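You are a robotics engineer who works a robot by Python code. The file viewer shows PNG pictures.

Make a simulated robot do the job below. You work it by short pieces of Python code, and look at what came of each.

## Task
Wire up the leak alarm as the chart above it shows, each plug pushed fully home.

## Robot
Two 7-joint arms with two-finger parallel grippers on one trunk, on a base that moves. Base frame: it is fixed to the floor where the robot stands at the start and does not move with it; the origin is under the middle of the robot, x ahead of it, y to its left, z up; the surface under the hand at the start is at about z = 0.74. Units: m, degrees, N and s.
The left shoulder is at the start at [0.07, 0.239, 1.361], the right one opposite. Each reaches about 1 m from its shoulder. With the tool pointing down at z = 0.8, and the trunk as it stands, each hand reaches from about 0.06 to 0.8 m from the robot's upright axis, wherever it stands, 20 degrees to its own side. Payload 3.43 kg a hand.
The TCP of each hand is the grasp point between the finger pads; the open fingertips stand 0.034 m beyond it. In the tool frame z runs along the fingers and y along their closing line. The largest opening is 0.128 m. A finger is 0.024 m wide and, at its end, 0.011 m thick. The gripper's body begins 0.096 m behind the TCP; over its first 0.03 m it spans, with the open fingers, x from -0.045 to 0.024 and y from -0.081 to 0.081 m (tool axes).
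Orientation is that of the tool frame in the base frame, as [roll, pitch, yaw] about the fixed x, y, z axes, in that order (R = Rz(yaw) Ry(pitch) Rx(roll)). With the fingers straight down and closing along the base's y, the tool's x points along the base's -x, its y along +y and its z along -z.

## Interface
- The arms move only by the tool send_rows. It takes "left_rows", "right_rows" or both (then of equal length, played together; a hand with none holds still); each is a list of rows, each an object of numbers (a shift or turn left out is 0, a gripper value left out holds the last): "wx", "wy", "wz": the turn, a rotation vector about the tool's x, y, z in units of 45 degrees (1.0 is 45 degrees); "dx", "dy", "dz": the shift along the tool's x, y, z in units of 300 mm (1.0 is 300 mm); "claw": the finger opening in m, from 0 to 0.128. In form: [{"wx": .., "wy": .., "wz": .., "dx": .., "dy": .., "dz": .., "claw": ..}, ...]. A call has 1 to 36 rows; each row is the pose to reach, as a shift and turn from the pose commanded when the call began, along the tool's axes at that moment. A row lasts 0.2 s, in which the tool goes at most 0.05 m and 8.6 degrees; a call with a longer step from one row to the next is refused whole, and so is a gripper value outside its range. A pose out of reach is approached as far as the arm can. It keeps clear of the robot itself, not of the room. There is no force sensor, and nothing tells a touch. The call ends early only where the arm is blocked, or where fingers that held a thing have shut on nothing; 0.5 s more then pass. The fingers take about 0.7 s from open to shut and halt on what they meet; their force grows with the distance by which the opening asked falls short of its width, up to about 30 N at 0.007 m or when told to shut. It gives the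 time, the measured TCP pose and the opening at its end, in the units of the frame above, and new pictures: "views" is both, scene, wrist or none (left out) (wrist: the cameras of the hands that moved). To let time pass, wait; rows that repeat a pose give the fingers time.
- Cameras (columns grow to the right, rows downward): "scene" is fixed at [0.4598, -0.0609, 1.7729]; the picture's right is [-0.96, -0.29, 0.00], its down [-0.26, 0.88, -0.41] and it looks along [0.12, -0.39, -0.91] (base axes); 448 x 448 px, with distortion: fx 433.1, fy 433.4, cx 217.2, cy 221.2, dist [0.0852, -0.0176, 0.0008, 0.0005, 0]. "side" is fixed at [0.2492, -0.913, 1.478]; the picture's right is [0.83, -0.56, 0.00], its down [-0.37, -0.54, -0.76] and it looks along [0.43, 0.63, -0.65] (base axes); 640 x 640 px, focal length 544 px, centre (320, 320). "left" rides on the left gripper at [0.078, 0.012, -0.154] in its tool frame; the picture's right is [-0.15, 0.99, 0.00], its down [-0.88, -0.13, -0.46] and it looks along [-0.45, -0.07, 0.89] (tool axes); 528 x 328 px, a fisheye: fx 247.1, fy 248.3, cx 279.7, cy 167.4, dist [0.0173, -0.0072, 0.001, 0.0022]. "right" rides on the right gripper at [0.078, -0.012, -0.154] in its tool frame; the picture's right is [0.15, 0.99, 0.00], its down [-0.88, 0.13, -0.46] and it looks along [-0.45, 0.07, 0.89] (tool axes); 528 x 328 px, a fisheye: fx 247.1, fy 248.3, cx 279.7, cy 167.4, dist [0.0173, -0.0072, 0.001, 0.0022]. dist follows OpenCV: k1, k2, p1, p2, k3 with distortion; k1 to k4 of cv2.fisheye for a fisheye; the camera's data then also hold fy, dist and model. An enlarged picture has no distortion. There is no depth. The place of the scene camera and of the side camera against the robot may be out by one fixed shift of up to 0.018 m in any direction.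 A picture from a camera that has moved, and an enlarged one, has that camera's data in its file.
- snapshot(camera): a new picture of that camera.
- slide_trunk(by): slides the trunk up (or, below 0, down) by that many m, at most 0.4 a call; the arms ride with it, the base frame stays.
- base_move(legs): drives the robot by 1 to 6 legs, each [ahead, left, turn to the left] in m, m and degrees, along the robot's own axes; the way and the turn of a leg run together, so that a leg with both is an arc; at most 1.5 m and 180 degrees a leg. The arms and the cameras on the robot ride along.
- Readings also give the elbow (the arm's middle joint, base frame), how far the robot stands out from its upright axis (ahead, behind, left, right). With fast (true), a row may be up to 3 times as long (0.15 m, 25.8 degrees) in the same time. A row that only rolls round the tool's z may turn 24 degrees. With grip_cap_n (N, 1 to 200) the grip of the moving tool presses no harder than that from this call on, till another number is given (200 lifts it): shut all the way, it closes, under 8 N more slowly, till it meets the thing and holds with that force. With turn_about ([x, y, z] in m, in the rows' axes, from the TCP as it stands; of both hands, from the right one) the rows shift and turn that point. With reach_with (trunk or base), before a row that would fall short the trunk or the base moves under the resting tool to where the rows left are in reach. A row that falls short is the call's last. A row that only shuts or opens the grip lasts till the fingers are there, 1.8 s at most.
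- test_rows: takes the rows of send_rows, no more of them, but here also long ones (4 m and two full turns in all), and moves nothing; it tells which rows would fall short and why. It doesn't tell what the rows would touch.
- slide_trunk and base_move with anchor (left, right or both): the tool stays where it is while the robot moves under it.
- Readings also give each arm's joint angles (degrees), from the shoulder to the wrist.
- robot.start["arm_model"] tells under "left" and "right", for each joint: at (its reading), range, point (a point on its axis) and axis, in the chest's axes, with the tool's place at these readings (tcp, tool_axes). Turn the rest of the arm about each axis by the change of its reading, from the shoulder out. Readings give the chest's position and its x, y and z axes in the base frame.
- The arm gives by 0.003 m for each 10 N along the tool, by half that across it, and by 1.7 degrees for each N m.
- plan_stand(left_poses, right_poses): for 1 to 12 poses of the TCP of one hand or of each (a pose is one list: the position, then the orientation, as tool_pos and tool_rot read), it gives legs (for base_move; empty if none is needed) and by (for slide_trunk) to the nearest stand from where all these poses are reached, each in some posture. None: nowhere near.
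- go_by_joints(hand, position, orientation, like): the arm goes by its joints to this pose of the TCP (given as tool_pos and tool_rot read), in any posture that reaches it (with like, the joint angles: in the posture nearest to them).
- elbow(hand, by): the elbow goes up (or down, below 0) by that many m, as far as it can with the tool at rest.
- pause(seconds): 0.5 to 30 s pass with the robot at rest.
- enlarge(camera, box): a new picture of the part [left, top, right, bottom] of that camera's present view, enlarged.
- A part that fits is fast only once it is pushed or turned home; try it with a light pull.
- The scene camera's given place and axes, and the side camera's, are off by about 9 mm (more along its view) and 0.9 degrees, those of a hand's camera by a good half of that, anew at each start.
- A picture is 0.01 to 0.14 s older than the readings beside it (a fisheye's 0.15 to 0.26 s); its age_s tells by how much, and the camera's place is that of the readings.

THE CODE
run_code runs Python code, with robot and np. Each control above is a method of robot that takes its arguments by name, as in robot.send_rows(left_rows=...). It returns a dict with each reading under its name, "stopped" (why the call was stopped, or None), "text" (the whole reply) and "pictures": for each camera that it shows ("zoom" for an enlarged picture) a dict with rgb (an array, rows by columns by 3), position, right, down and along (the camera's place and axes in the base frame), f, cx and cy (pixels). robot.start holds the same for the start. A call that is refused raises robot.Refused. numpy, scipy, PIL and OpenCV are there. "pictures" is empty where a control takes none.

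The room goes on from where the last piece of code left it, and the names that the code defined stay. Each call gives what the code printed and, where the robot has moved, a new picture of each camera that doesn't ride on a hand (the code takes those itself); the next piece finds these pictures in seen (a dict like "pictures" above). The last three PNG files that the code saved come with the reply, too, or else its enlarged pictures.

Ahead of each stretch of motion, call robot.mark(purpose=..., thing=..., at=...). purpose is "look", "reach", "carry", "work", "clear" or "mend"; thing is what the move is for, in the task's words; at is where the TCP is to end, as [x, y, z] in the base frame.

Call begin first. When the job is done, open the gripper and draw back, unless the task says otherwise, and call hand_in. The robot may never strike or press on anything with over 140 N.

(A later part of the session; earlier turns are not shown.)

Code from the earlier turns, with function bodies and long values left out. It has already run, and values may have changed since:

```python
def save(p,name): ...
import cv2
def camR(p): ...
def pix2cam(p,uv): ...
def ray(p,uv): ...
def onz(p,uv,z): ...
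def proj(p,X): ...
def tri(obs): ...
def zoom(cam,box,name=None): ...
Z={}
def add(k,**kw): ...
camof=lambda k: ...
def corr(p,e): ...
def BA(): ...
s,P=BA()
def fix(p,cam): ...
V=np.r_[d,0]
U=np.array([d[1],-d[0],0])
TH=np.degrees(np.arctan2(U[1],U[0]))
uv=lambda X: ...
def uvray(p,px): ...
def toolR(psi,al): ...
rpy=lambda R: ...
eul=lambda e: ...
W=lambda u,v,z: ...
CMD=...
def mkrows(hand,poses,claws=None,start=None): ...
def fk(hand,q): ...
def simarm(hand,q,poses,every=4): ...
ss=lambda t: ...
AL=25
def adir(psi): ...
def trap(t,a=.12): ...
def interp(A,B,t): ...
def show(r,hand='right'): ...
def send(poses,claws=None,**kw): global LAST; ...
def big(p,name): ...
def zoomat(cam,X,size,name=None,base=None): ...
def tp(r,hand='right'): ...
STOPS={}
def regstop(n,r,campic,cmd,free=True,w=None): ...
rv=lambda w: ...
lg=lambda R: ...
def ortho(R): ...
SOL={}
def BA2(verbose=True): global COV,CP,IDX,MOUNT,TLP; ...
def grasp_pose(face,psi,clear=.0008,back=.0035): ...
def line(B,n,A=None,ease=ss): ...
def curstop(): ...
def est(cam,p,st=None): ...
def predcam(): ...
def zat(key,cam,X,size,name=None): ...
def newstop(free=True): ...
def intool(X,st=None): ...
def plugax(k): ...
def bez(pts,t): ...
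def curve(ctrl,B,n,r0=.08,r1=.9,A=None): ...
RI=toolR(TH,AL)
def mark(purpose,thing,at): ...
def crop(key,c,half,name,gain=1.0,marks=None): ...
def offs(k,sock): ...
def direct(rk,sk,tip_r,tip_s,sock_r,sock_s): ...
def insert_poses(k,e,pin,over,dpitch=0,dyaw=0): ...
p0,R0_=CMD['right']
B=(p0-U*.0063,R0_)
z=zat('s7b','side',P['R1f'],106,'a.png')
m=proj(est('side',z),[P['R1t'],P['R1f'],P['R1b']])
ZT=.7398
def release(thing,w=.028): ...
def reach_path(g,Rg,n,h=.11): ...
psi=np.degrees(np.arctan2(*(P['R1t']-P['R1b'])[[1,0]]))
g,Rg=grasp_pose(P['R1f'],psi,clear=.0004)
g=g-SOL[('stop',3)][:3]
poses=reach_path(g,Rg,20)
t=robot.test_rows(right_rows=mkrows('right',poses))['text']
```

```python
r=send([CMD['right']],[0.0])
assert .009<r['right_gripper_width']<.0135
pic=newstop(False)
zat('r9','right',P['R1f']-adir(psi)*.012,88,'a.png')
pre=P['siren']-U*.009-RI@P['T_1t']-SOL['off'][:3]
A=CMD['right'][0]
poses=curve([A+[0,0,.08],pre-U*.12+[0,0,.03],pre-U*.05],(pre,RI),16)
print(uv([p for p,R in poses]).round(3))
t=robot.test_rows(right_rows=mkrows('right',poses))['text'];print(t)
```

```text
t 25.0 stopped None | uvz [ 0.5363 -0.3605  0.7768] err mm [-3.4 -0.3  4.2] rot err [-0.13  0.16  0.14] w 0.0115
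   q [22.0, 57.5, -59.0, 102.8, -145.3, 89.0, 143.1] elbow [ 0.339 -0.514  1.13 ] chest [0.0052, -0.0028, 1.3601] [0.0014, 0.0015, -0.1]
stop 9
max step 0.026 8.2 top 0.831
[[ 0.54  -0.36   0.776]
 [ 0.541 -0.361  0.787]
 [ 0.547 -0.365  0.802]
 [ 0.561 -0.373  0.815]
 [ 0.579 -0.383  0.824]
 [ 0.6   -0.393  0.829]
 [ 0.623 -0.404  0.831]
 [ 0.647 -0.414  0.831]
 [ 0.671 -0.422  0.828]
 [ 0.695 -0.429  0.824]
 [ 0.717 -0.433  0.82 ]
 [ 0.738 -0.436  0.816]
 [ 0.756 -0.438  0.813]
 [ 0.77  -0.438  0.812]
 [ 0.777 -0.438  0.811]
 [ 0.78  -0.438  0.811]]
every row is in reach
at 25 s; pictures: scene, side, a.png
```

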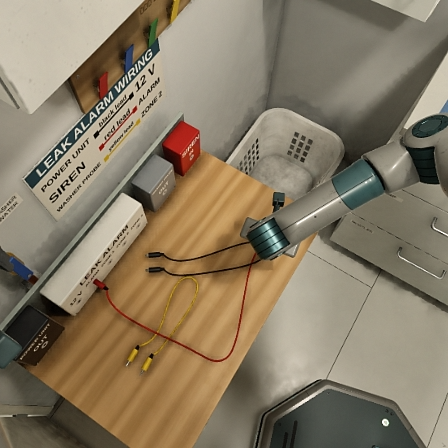

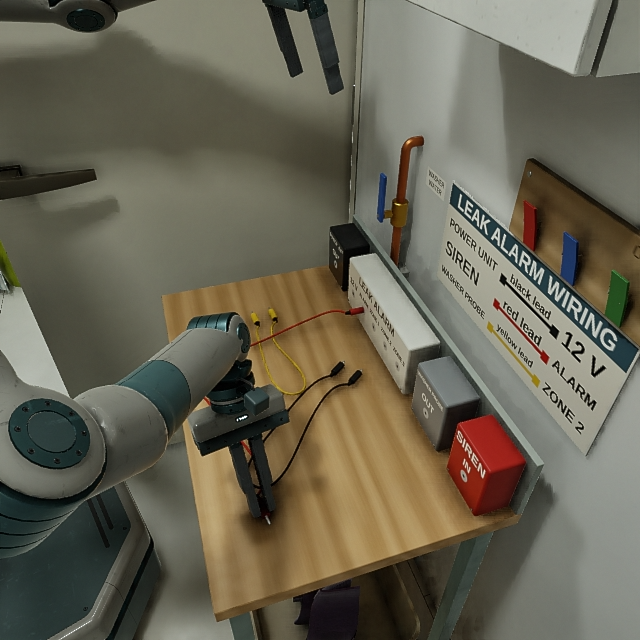

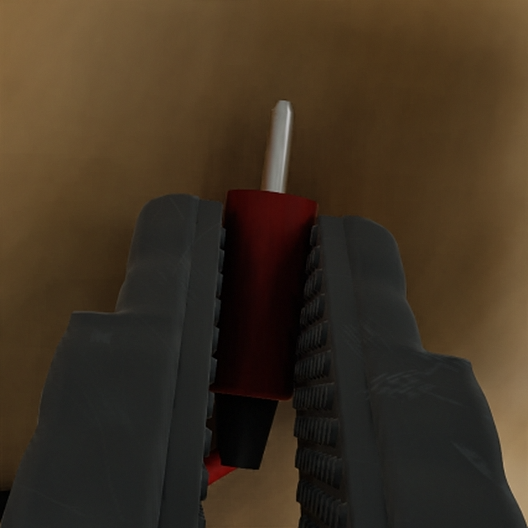

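```python
mark('carry','red plug to the siren socket',pre)
send(poses)
pic=newstop()
zat('r10','right',P['siren']-U*.025,88,'a.png');zat('s10','side',P['siren']+V*.03,106,'b.png');
m=proj(est('side',Z['s10']),P['siren']-U*.012)[0];crop('s10',m,80,'c.png',1.2)
```

```text
t 28.6 stopped None | uvz [ 0.7778 -0.4357  0.8127] err mm [-2.2  2.2  1.3] rot err [-0.27  0.1  -0.03] w 0.0115
   q [41.5, 61.9, -68.6, 68.8, -117.7, 39.0, 31.9] elbow [ 0.393 -0.516  1.196] chest [0.0048, -0.004, 1.3609] [0.0014, 0.0015, -0.1]
stop 10
s10 origin 253 350 scale 5
at 29 s; pictures: scene, side, a.png, b.png, c.png
```

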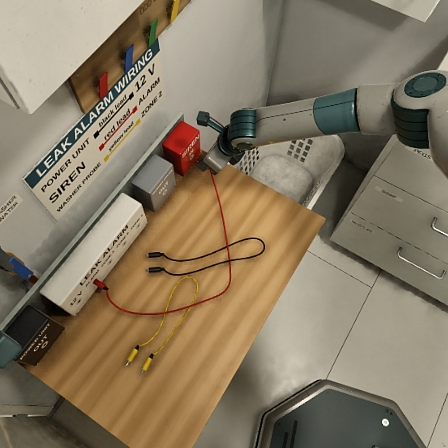

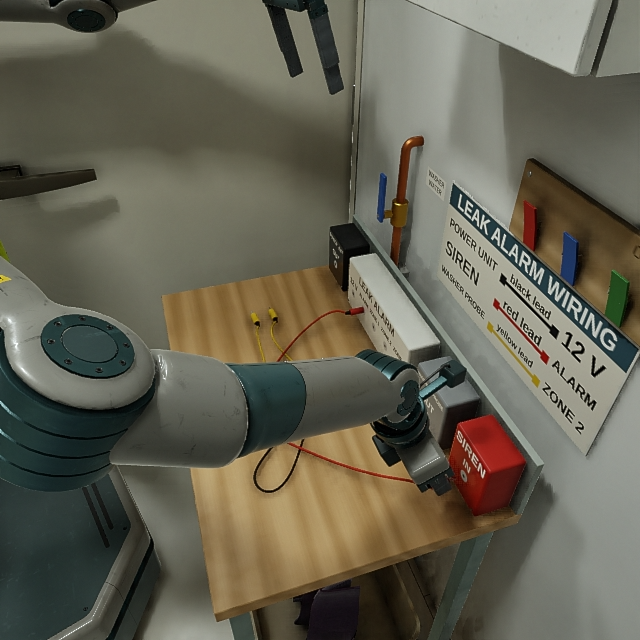

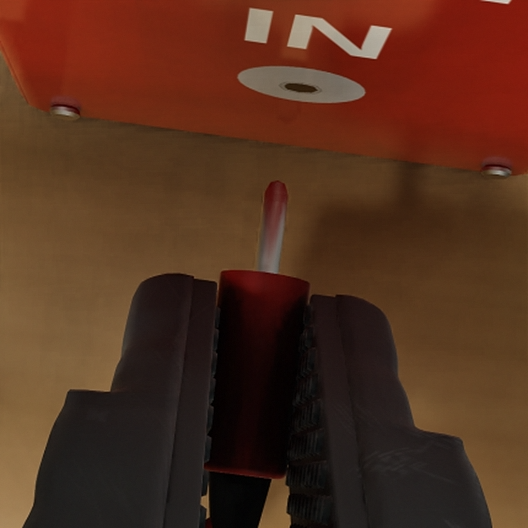

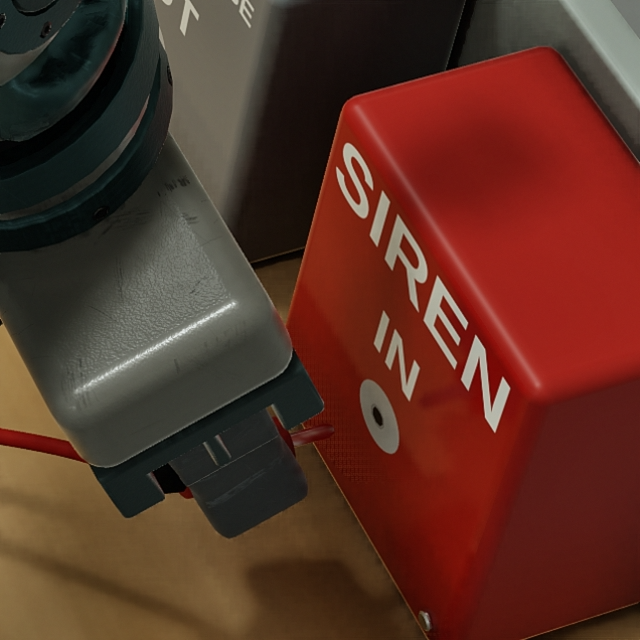

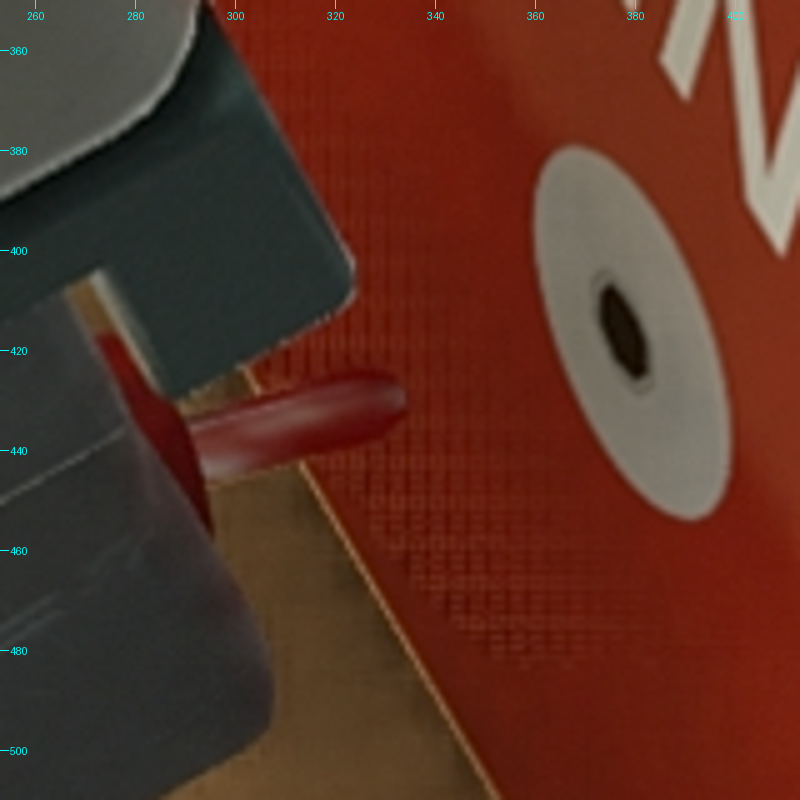

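```python
old=Z['r10']['rgb'].astype(float)
zat('r10','right',P['siren']-U*.025,88,'a.png')
print(cv2.phaseCorrelate(old[:160].mean(2),Z['r10']['rgb'][:160].astype(float).mean(2)),Z['r10']['age_s'])
LAST=robot.pause(seconds=.5);show(LAST)
zat('r10','right',P['siren']-U*.025,88,'a.png');zat('s10','side',P['siren']+V*.03,106)
print(cv2.phaseCorrelate(old[:160].mean(2),Z['r10']['rgb'][:160].astype(float).mean(2)),Z['r10']['age_s'])
crop('r10',(285,135),80,'b.png',1.3);crop('s10',m,80,'c.png',1.2)
```

```text
((0.001550245130147232, -0.0036985566129743574), 0.9570214733312407) 0.239
t 29.1 stopped None | uvz [ 0.7776 -0.4356  0.8127] err mm [-2.3  2.3  1.3] rot err [-0.18 -0.    0.01] w 0.0115
   q [41.5, 61.9, -68.6, 68.8, -117.8, 39.0, 32.0] elbow [ 0.393 -0.516  1.196] chest [0.0047, -0.0041, 1.3609] [0.0014, 0.0015, -0.1]
((-8.38541018436814, 14.06952415344034), 0.7696959631680105) 0.249
r10 origin 205 55 scale 5
s10 origin 253 350 scale 5
at 29 s; pictures: scene, side, a.png, b.png, c.png
```

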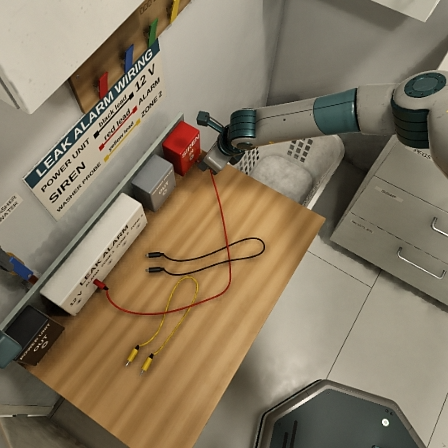

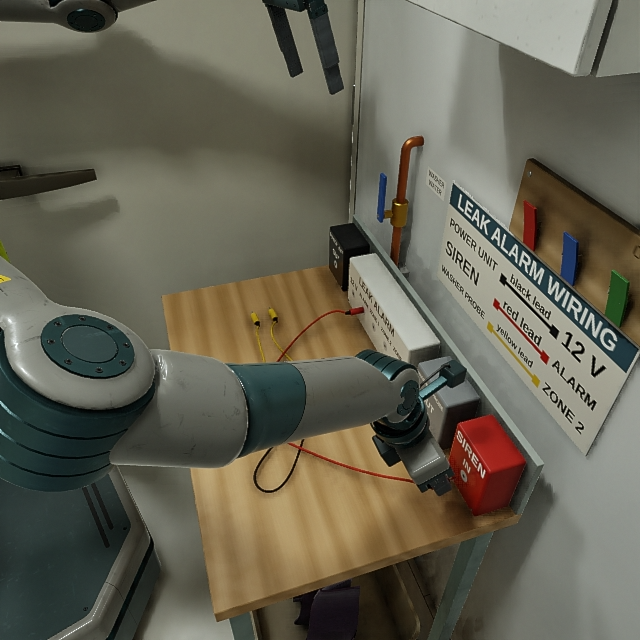

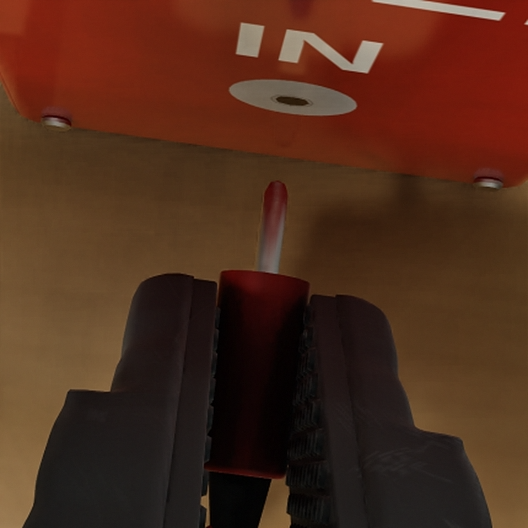

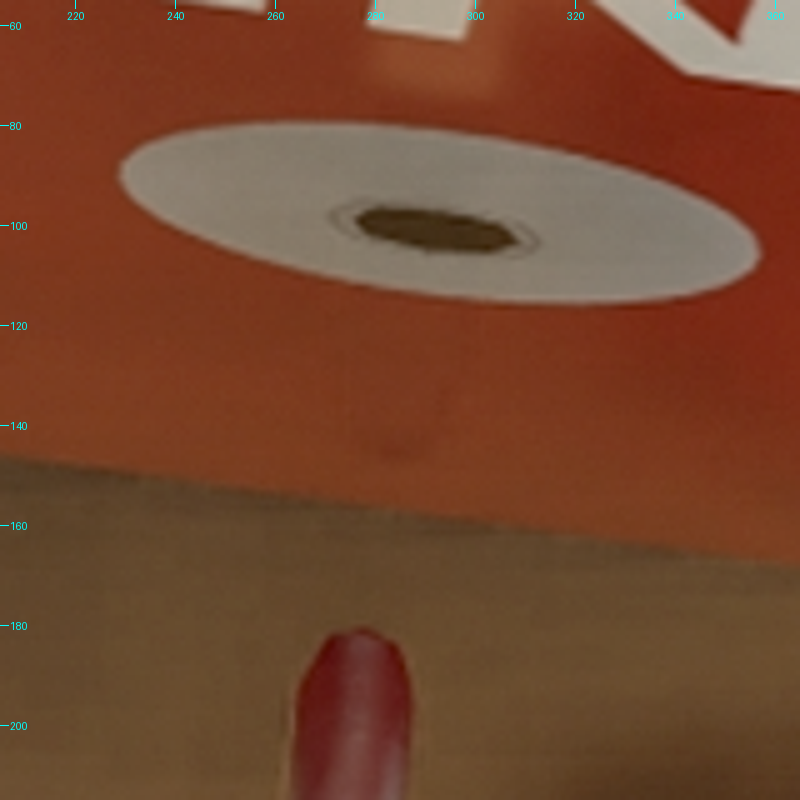

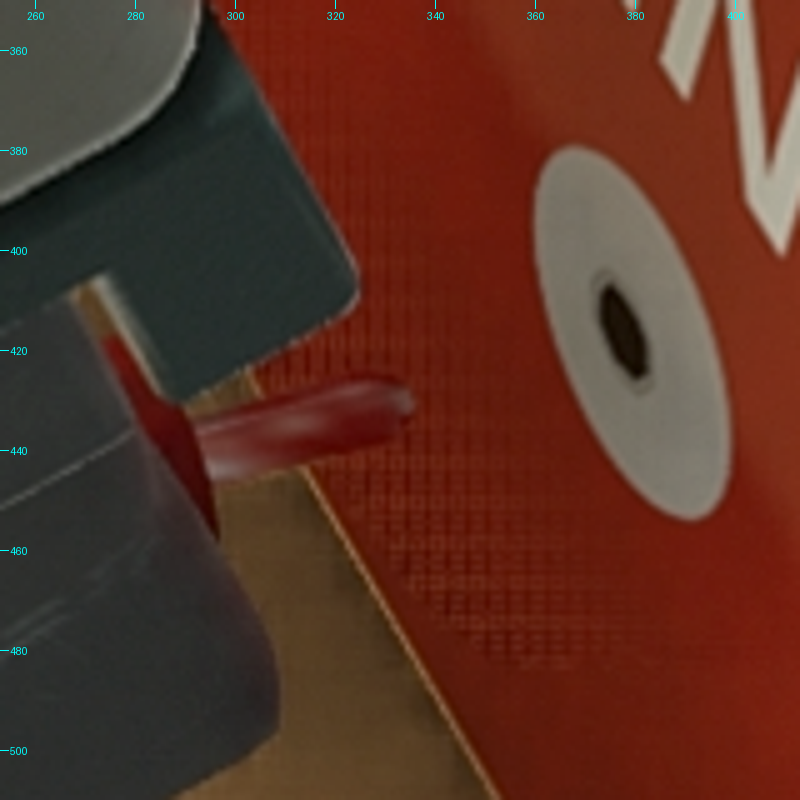

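```python
for n in (5,6,7,8,9): STOPS.pop(n)
add('r10',T_2t=(277,180.7),siren=(292,101),siL=(56,122),siR=(489,183),padFm=(217,281),padFp=(311,294))
add('s10',T_2t=(335.3,430.5),siren=(377.7,416.2),siR=(425,620))
BA2();e=offs(2,'siren');print(toolR(0,AL)@P['T_2t']*1e3,toolR(0,AL)@P['T_1t']*1e3)
direct('r10','s10',(277,180.7),(335.3,430.5),(292,101),(377.7,416.2))
p,R,w=TLP[10];t=p+R@P['T_2t']
for a in (-3,0,3):
    m2=proj(est('side',Z['s10']),[t,t-.012*(U*np.cos(np.radians(a))+np.array([0,0,1])*np.sin(np.radians(a)))]);print(a,m2.ravel())
```

```text
rms 0.4 [('c_2', 'siL', array([ 1.5, -0.6])), ('c_2', 'alarm', array([-1.2,  0.8])), ('s2', 'padFp', array([ 0.2, -1.2]))]
mount [-3.5  3.1 -2.1] [ 0.13 -0.12  0.83] off uvz [-2.4  0.5  2.8] [0.01 0.12 0.01] pad [-0.2049  0.9533]
 stop 1 [-2.2  0.1  2.2] [0.07 0.09 0.03] 0.0274
 stop 2 [-2.5  0.6  4.4] [0.05 0.03 0.27] 0.0275
 stop 3 [-3.   0.8  3.3] [ 0.04  0.18 -0.08] 0.0116
 stop 4 [-2.9  0.3  2.8] [ 0.07  0.28 -0.13] 0.0116
 stop 10 [-2.3  1.2  2.5] [-0.13  0.09 -0.  ] 0.0114
socket - tip uvz mm [11.04 -0.66  1.71]
[ 40.9928  -0.1928 -30.5608] [ 43.2884  -0.0866 -29.4208]
direct [11.01 -0.66  1.86] [0.0001, 0.0001] [0.0001, 0.0001]
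-3 [334.6702 430.5334 291.3591 442.3245]
0 [334.6702 430.5334 290.8981 443.8158]
3 [334.6702 430.5334 290.558  445.269 ]
at 29 s; pictures: none, as the robot has not moved
```

```python
e=np.array([.0110,-.00066,.0018])
poses=insert_poses(2,e,.0144,.004,dpitch=3.5)
mark('work','push the red plug home in the siren',poses[-1][0])
send(poses)
def rest():
    global LAST
    LAST=robot.pause(seconds=.5)
rest()
zat('r11','right',P['siren']-U*.012,88,'a.png');zat('s11','side',P['siren']+V*.03,106,'b.png');crop('r11',(278,150),80,'c.png',2)
```

```text
t 31.2 stopped None | uvz [ 0.8004 -0.4372  0.8133] err mm [-7.2  1.3  2.7] rot err [0.09 0.7  0.14] w 0.0114
   q [42.1, 59.6, -68.0, 63.9, -117.1, 36.1, 28.9] elbow [ 0.4   -0.502  1.188] chest [0.0039, -0.0026, 1.3611] [0.0013, 0.0015, -0.1]
r11 origin 198 70 scale 5
at 32 s; pictures: scene, side, a.png, b.png, c.png
```

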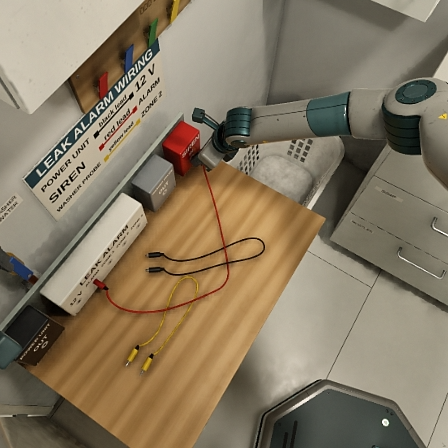

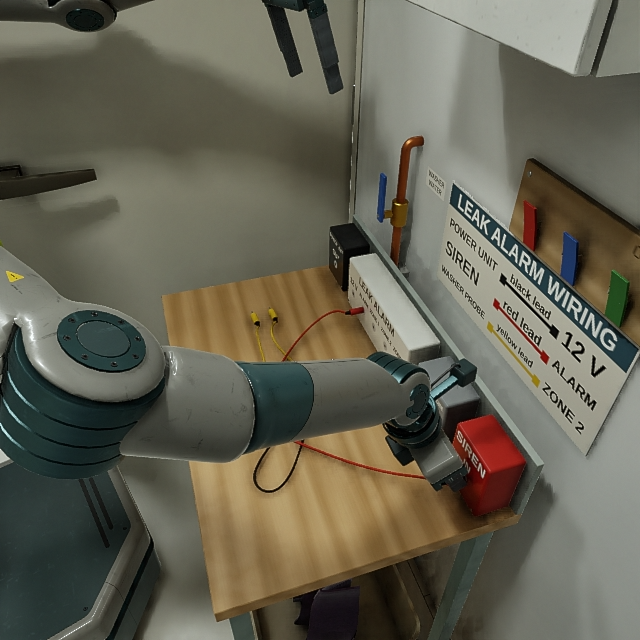

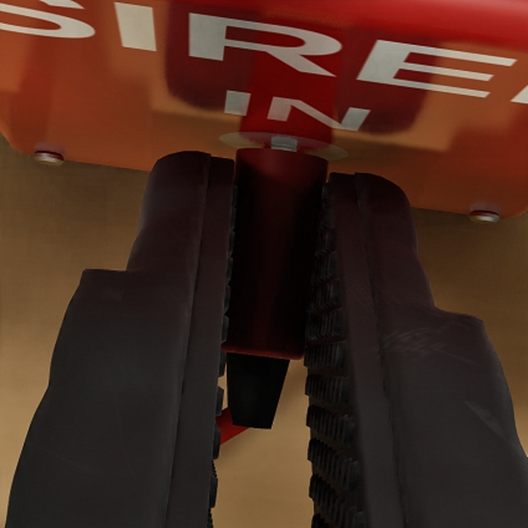

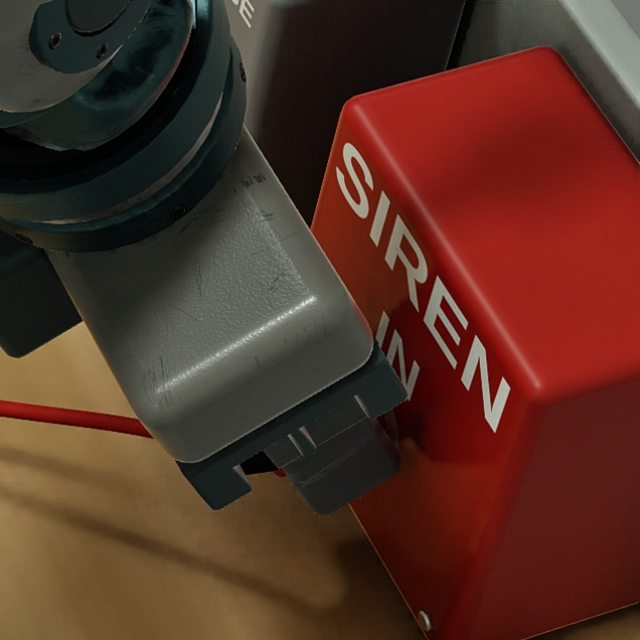

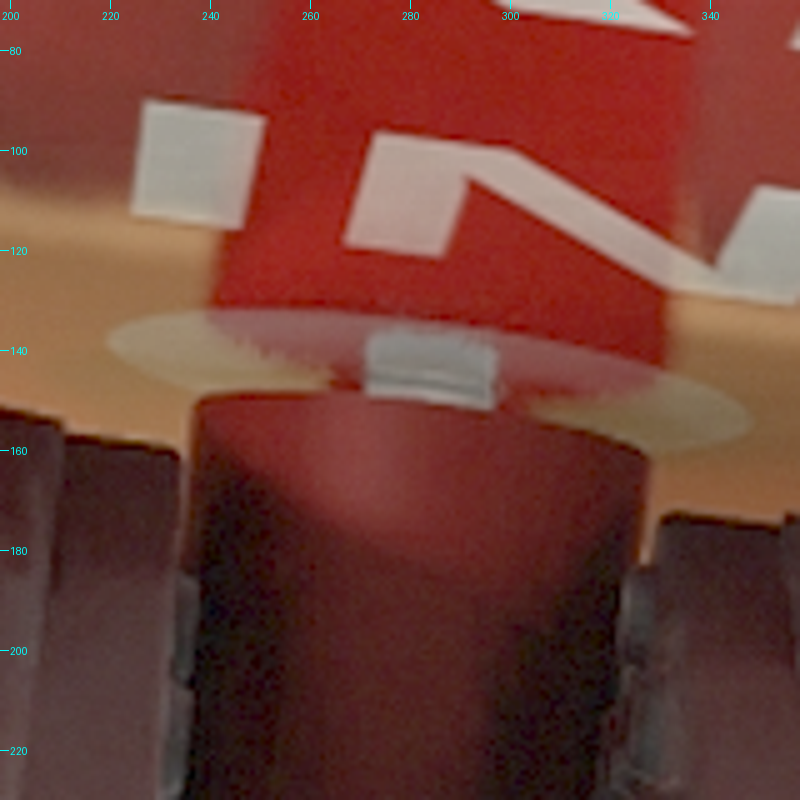

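```python
p0,R0_=CMD['right']
send([(p0+U*.0015,R0_),(p0+U*.003,R0_)]);rest()
zat('r12','right',P['siren']-U*.009,88,'a.png');zat('s12','side',P['siren']+V*.03,106,'b.png');crop('r12',(278,150),80,'c.png',2)
```

```text
t 32.5 stopped None | uvz [ 0.8019 -0.4375  0.8134] err mm [-8.6  1.1  2.8] rot err [0.09 1.   0.34] w 0.0114
   q [42.4, 59.2, -67.9, 63.1, -116.2, 36.4, 27.7] elbow [ 0.402 -0.5    1.191] chest [0.0026, -0.0021, 1.3604] [0.0014, 0.0015, -0.1]
r12 origin 198 70 scale 5
at 33 s; pictures: scene, side, a.png, b.png, c.png
```

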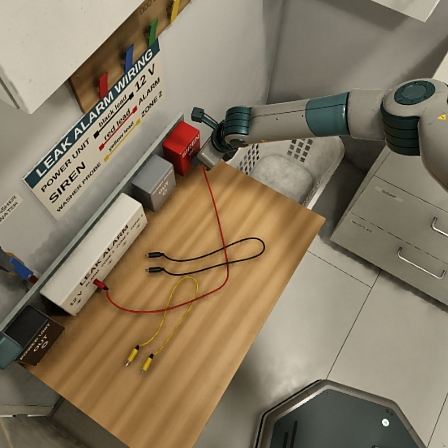

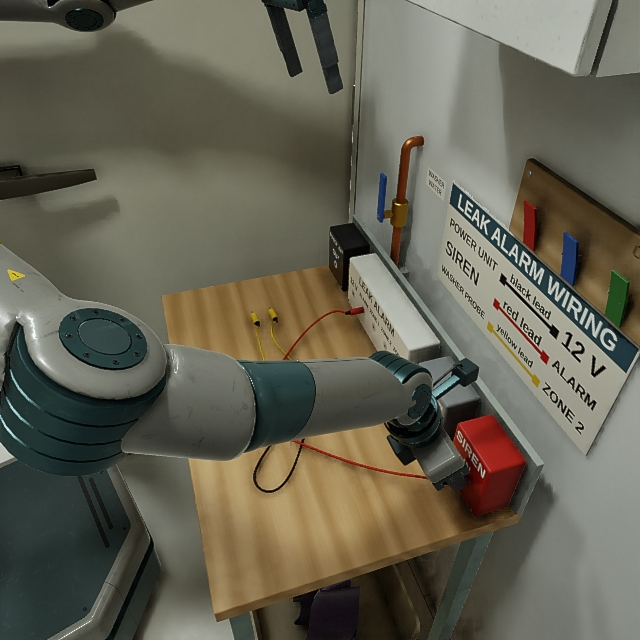

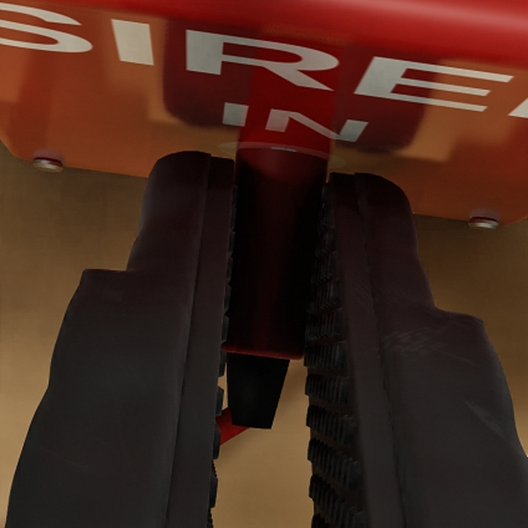

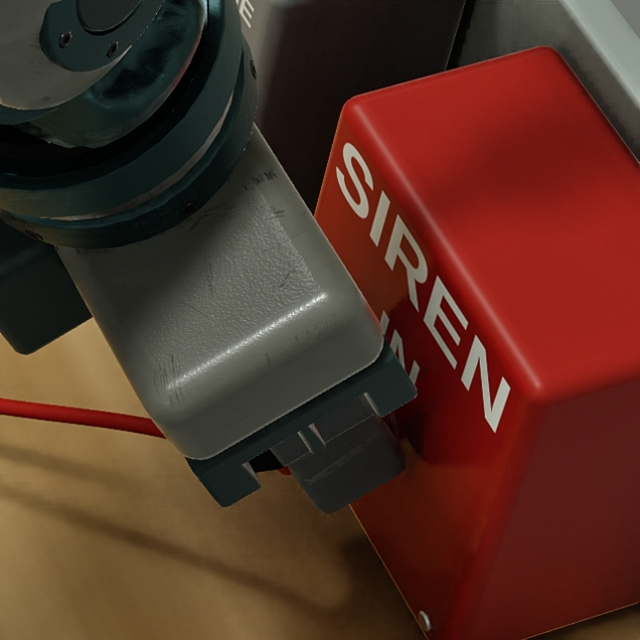

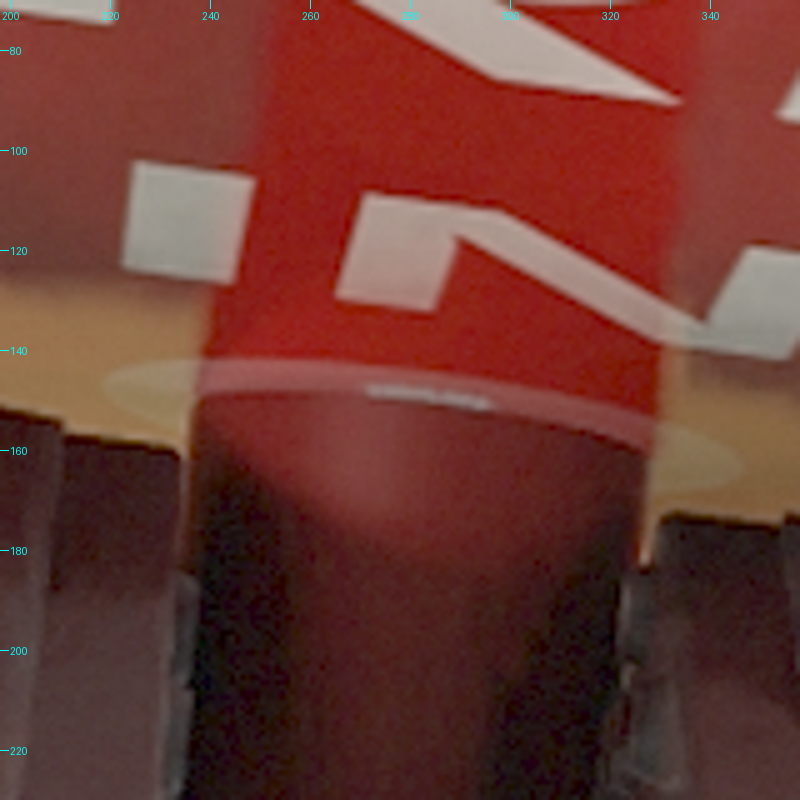

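```python
p0,R0_=CMD['right']
send([(p0+U*.0022,R0_)]);rest()
zat('r13','right',P['siren']-U*.007,88,'a.png');zat('s13','side',P['siren']+V*.03,106,'b.png');crop('r13',(278,150),80,'c.png',2)
```

```text
t 33.4 stopped None | uvz [ 0.8021 -0.4376  0.8135] err mm [-10.7   1.    2.9] rot err [0.09 1.1  0.14] w 0.0114
   q [42.6, 59.0, -67.9, 62.6, -115.7, 36.5, 27.1] elbow [ 0.402 -0.498  1.189] chest [0.0044, -0.0014, 1.3613] [0.0013, 0.0015, -0.1]
r13 origin 198 70 scale 5
at 34 s; pictures: scene, side, a.png, b.png, c.png
```

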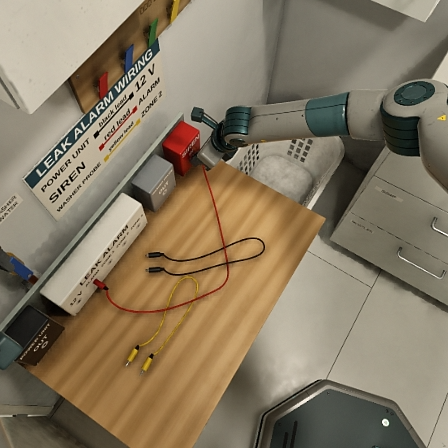

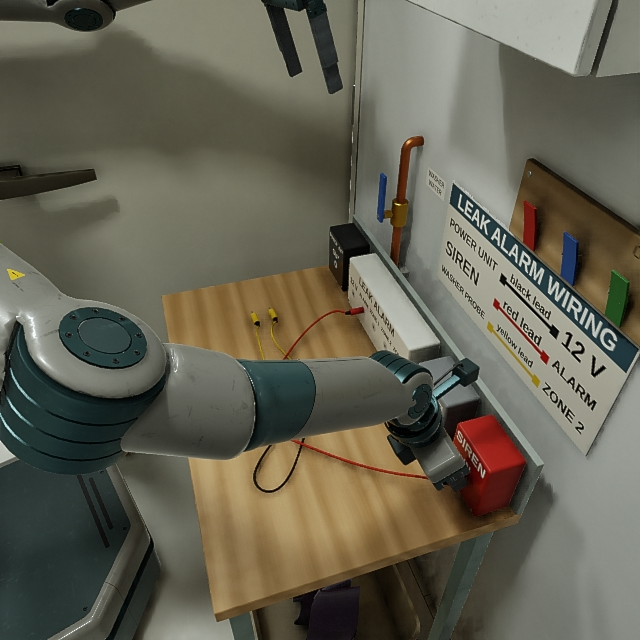

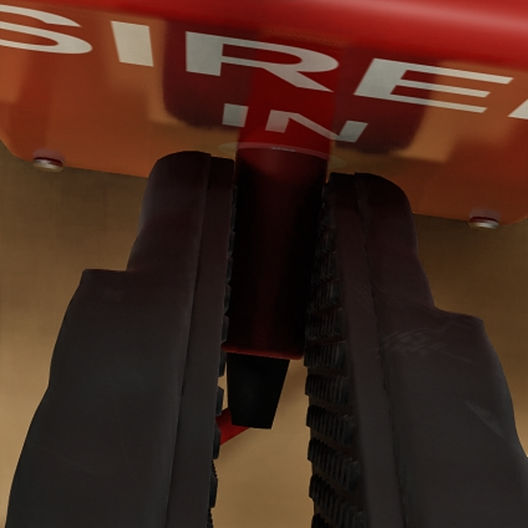

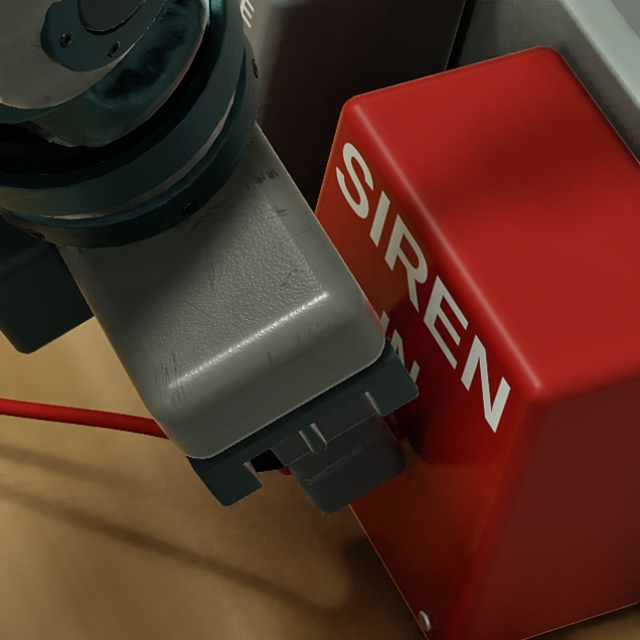

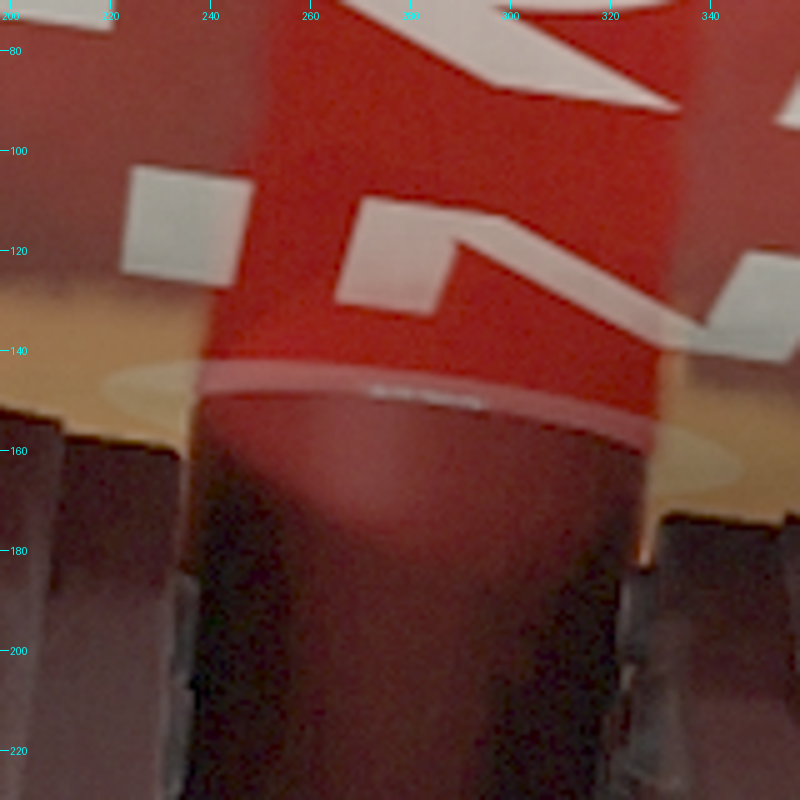

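```python
def pull(d,thing):
    p0,R0_=CMD['right'];B=(p0-U*d,R0_);mark('work','light pull on the '+thing,B[0])
    send([(p0-U*d*.6,R0_),B]);rest();show(LAST)
pull(.0099,'red plug in the siren')
zat('r14','right',P['siren']-U*.017,88);crop('r14',(278,150),80,'a.png',2)
zat('c14','scene',(P['Blt']+P['Brt'])/2-U*.03,76,'b.png');zoom('scene',[140,215,280,355],'c.png');
```

```text
t 34.8 stopped None | uvz [ 0.8016 -0.4375  0.8129] err mm [-1.2  1.1  2.3] rot err [0.09 0.3  0.14] w 0.0114
   q [41.7, 59.9, -67.7, 64.5, -118.1, 35.7, 29.9] elbow [ 0.396 -0.504  1.189] chest [0.0062, -0.0038, 1.3603] [0.0017, 0.0014, -0.1]
t 35.3 stopped None | uvz [ 0.8015 -0.4375  0.8129] err mm [-1.3  1.   2.3] rot err [0.26 0.2  0.14] w 0.0114
   q [41.7, 59.9, -67.7, 64.6, -118.0, 35.6, 29.8] elbow [ 0.396 -0.504  1.189] chest [0.0065, -0.0037, 1.3604] [0.0015, 0.0015, -0.1]
r14 origin 198 70 scale 5
at 35 s; pictures: scene, side, a.png, b.png, c.png
```

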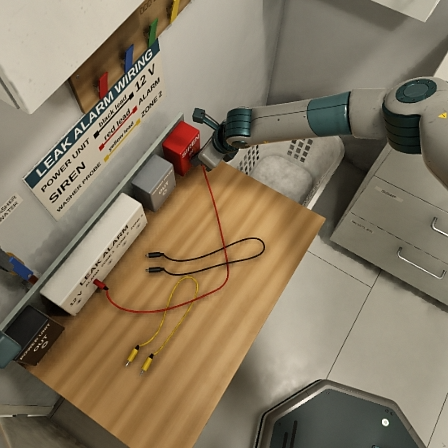

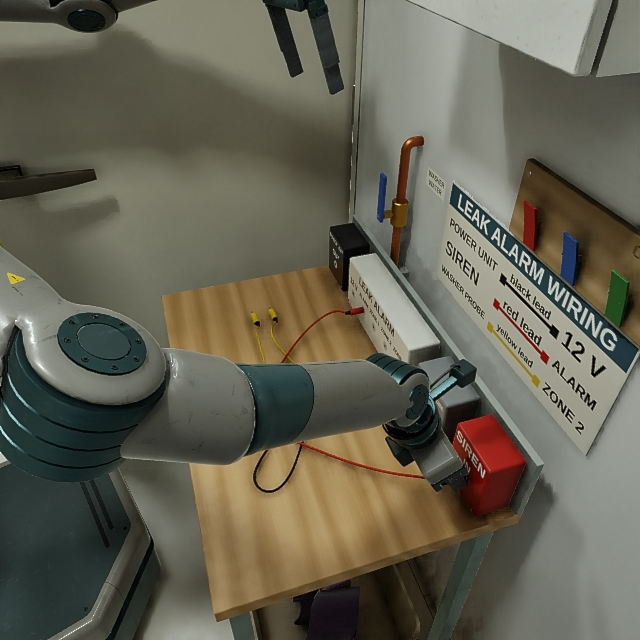

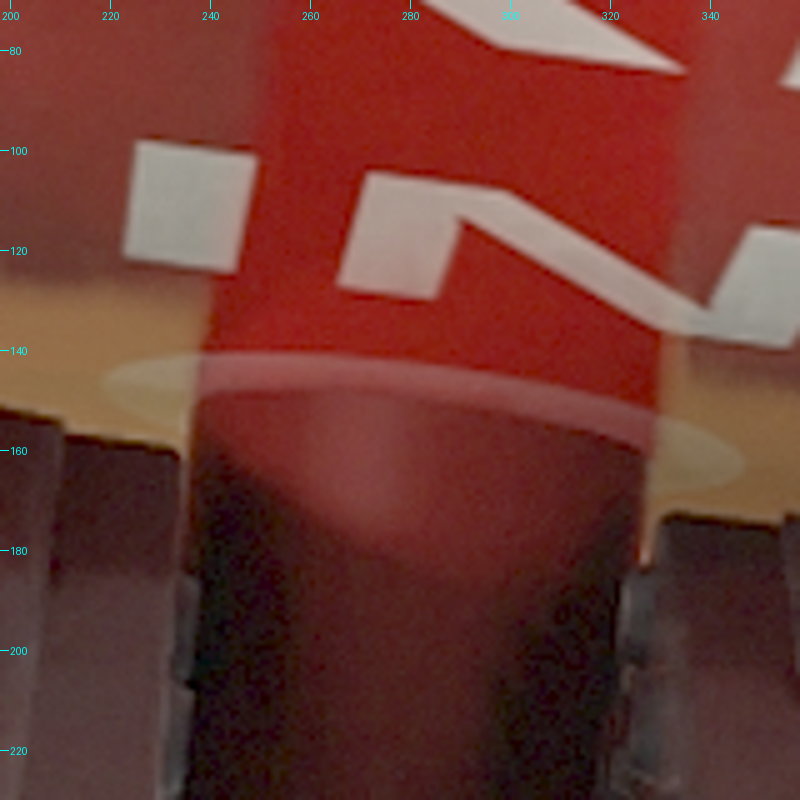

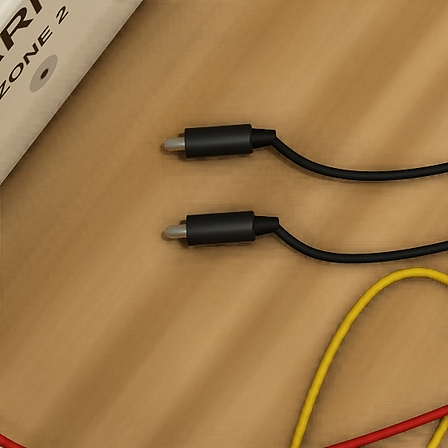

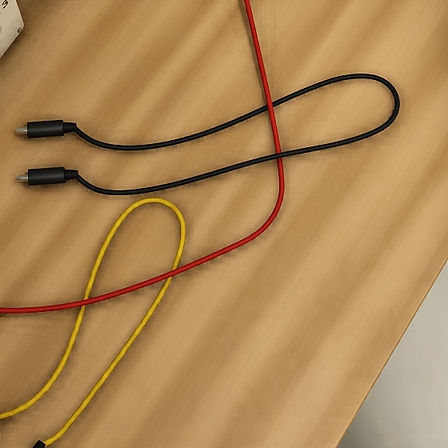

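```python
zb=ZT+.0065
c=est('scene',Z['c14']);r4=est('right',Z['r4b'],4);s2=est('side',Z['s_2'])
for n,a,b in(('Bl',[(163,233),(187,231),(254,226),(278,224)],[(153,327),(168,355),(212,438),(230,470)]),('Br',[(161,146),(185,144),(251,139),(275,137)],[(268,257),(285,285),(330,368),(346,400)])):
    for p,px in((c,a),(r4,b)):
        X=uv(onz(p,px,zb));d=X[0]-X[3];print(n,X[:,:2].round(4).tolist(),np.degrees(np.arctan2(d[1],d[0])).round(1),np.linalg.norm(np.diff(X,axis=0),axis=1))
print(uv([P['Blt'],P['Brt']]))
X=onz(c,[(219,212),(221,243)],zb);print(np.linalg.norm(X[0]-X[1]))
crop('r4b',(250,360),130,'a.png',1.5)
```

```text
Bl [[0.7607, -0.12], [0.7527, -0.1261], [0.7302, -0.143], [0.7222, -0.1491]] 37.1 [0.0101 0.0282 0.0101]
Bl [[0.7595, -0.1218], [0.752, -0.1272], [0.7297, -0.1433], [0.721, -0.1498]] 36.0 [0.0092 0.0275 0.0109]
Br [[0.7842, -0.1509], [0.7761, -0.1571], [0.7537, -0.1741], [0.7455, -0.1803]] 37.2 [0.0102 0.0281 0.0103]
Br [[0.7831, -0.1525], [0.7757, -0.1586], [0.7535, -0.1752], [0.7448, -0.1813]] 36.9 [0.0096 0.0278 0.0106]
[[ 0.7592 -0.1215  0.747 ]
 [ 0.7827 -0.1523  0.7466]]
0.01372339719247069
r4b origin 120 230 scale 3
at 35 s; pictures: a.png
```

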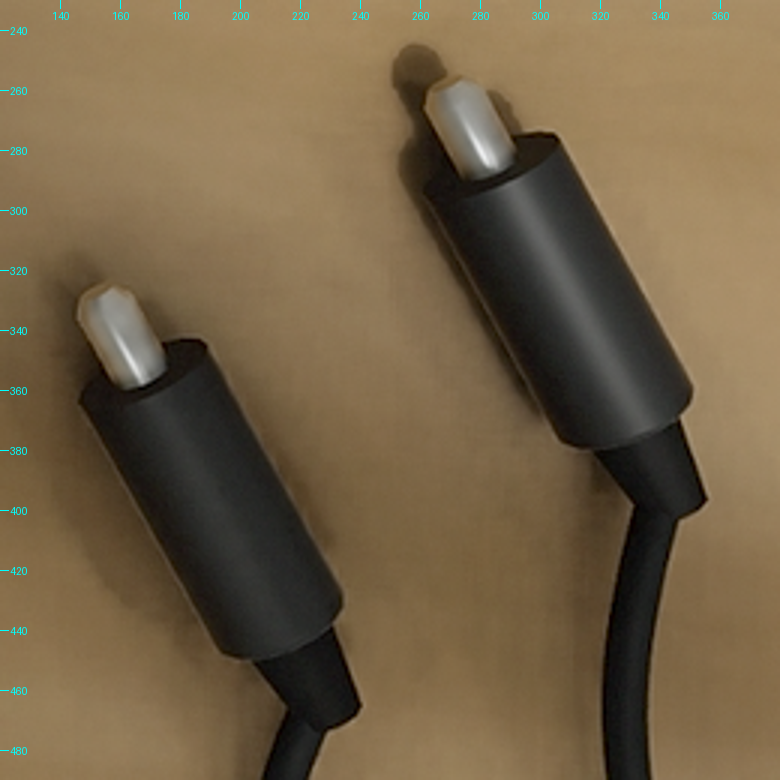

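```python
psi=TH+36.8;face=W(.752,-.1268,zb)
g,Rg=grasp_pose(face,psi,clear=.0004,back=.0045);g=g-W(-.0028,.0003,.003)
poses=reach_path(g,Rg,17,h=.09);print(uv([p for p,R in poses]).round(3))
t=robot.test_rows(right_rows=mkrows('right',poses))['text'];print(t)
assert t.startswith('every')
release('red plug in the siren')
mark('reach','first plug of the black lead',g)
send(poses);rest()
zat('r15','right',face-adir(psi)*.012,88);crop('r15',(264,264),260,'a.png',1.6);zat('s15','side',face,106,'b.png');zat('s15b','side',P['siren']+V*.03,106,'c.png');
```

```text
max step 0.039 3.9 top 0.865
[[ 0.802 -0.438  0.814]
 [ 0.798 -0.435  0.825]
 [ 0.791 -0.424  0.839]
 [ 0.781 -0.399  0.853]
 [ 0.772 -0.365  0.861]
 [ 0.764 -0.328  0.865]
 [ 0.756 -0.29   0.864]
 [ 0.749 -0.253  0.859]
 [ 0.743 -0.221  0.852]
 [ 0.739 -0.194  0.842]
 [ 0.735 -0.173  0.831]
 [ 0.733 -0.159  0.818]
 [ 0.732 -0.15   0.804]
 [ 0.731 -0.146  0.791]
 [ 0.731 -0.145  0.781]
 [ 0.731 -0.145  0.775]
 [ 0.731 -0.145  0.773]]
every row is in reach
t 36.2 stopped None | uvz [ 0.7994 -0.4382  0.8124] err mm [-3.4  0.3  1.8] rot err [-0.26  0.1   0.15] w 0.0275
   q [41.6, 60.0, -67.8, 64.9, -118.9, 35.5, 30.6] elbow [ 0.401 -0.504  1.191] chest [0.0059, -0.0037, 1.3604] [0.0013, 0.0015, -0.1]
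t 40.0 stopped None | uvz [ 0.7272 -0.1438  0.776 ] err mm [-3.7  1.2  2.9] rot err [-0.01 -0.13 -0.05] w 0.0276
   q [44.7, 46.7, -75.5, 80.6, -127.6, 42.5, 21.1] elbow [ 0.435 -0.424  1.142] chest [0.005, -0.0036, 1.3613] [0.0014, 0.0015, -0.1]
r15 origin 4 4 scale 1
at 40 s; pictures: scene, side, a.png, b.png, c.png
```

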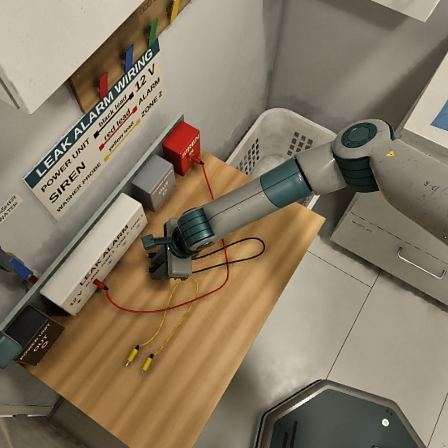

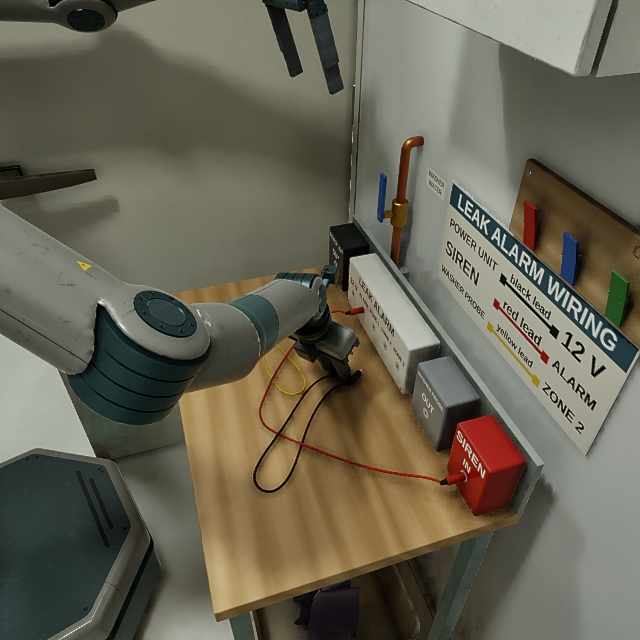

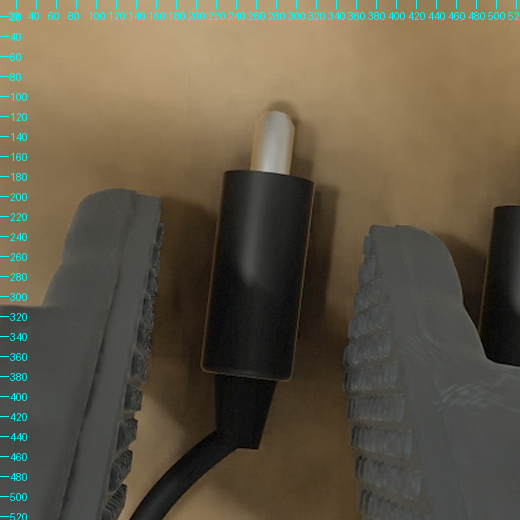

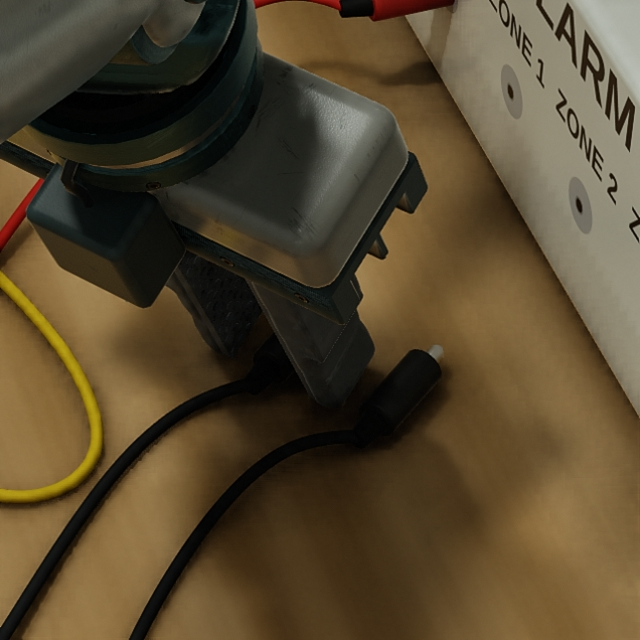

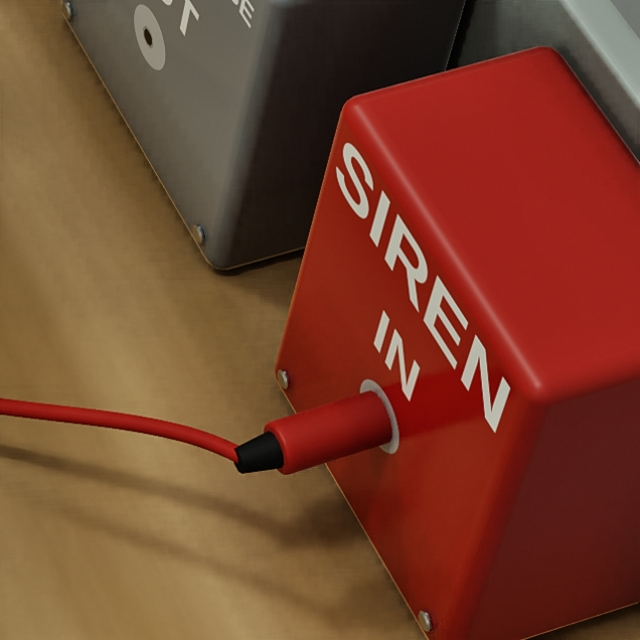

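```python
r=send([CMD['right']],[0.0])
assert .009<r['right_gripper_width']<.0135
zat('r16','right',face-adir(psi)*.012,88);crop('r16',(264,264),260,'a.png',1.6)
zat('c16','scene',P['alarm']-U*.07,100,'b.png');zat('s16','side',P['alarm']-U*.07,106,'c.png');
```

```text
t 41.0 stopped None | uvz [ 0.7278 -0.145   0.7766] err mm [-3.2 -0.1  3.5] rot err [ 0.    0.   -0.11] w 0.0116
   q [44.8, 46.7, -75.5, 80.5, -127.6, 42.5, 21.1] elbow [ 0.435 -0.424  1.142] chest [0.0051, -0.0038, 1.3613] [0.0014, 0.0015, -0.1]
r16 origin 4 4 scale 1
at 41 s; pictures: scene, side, a.png, b.png, c.png
```

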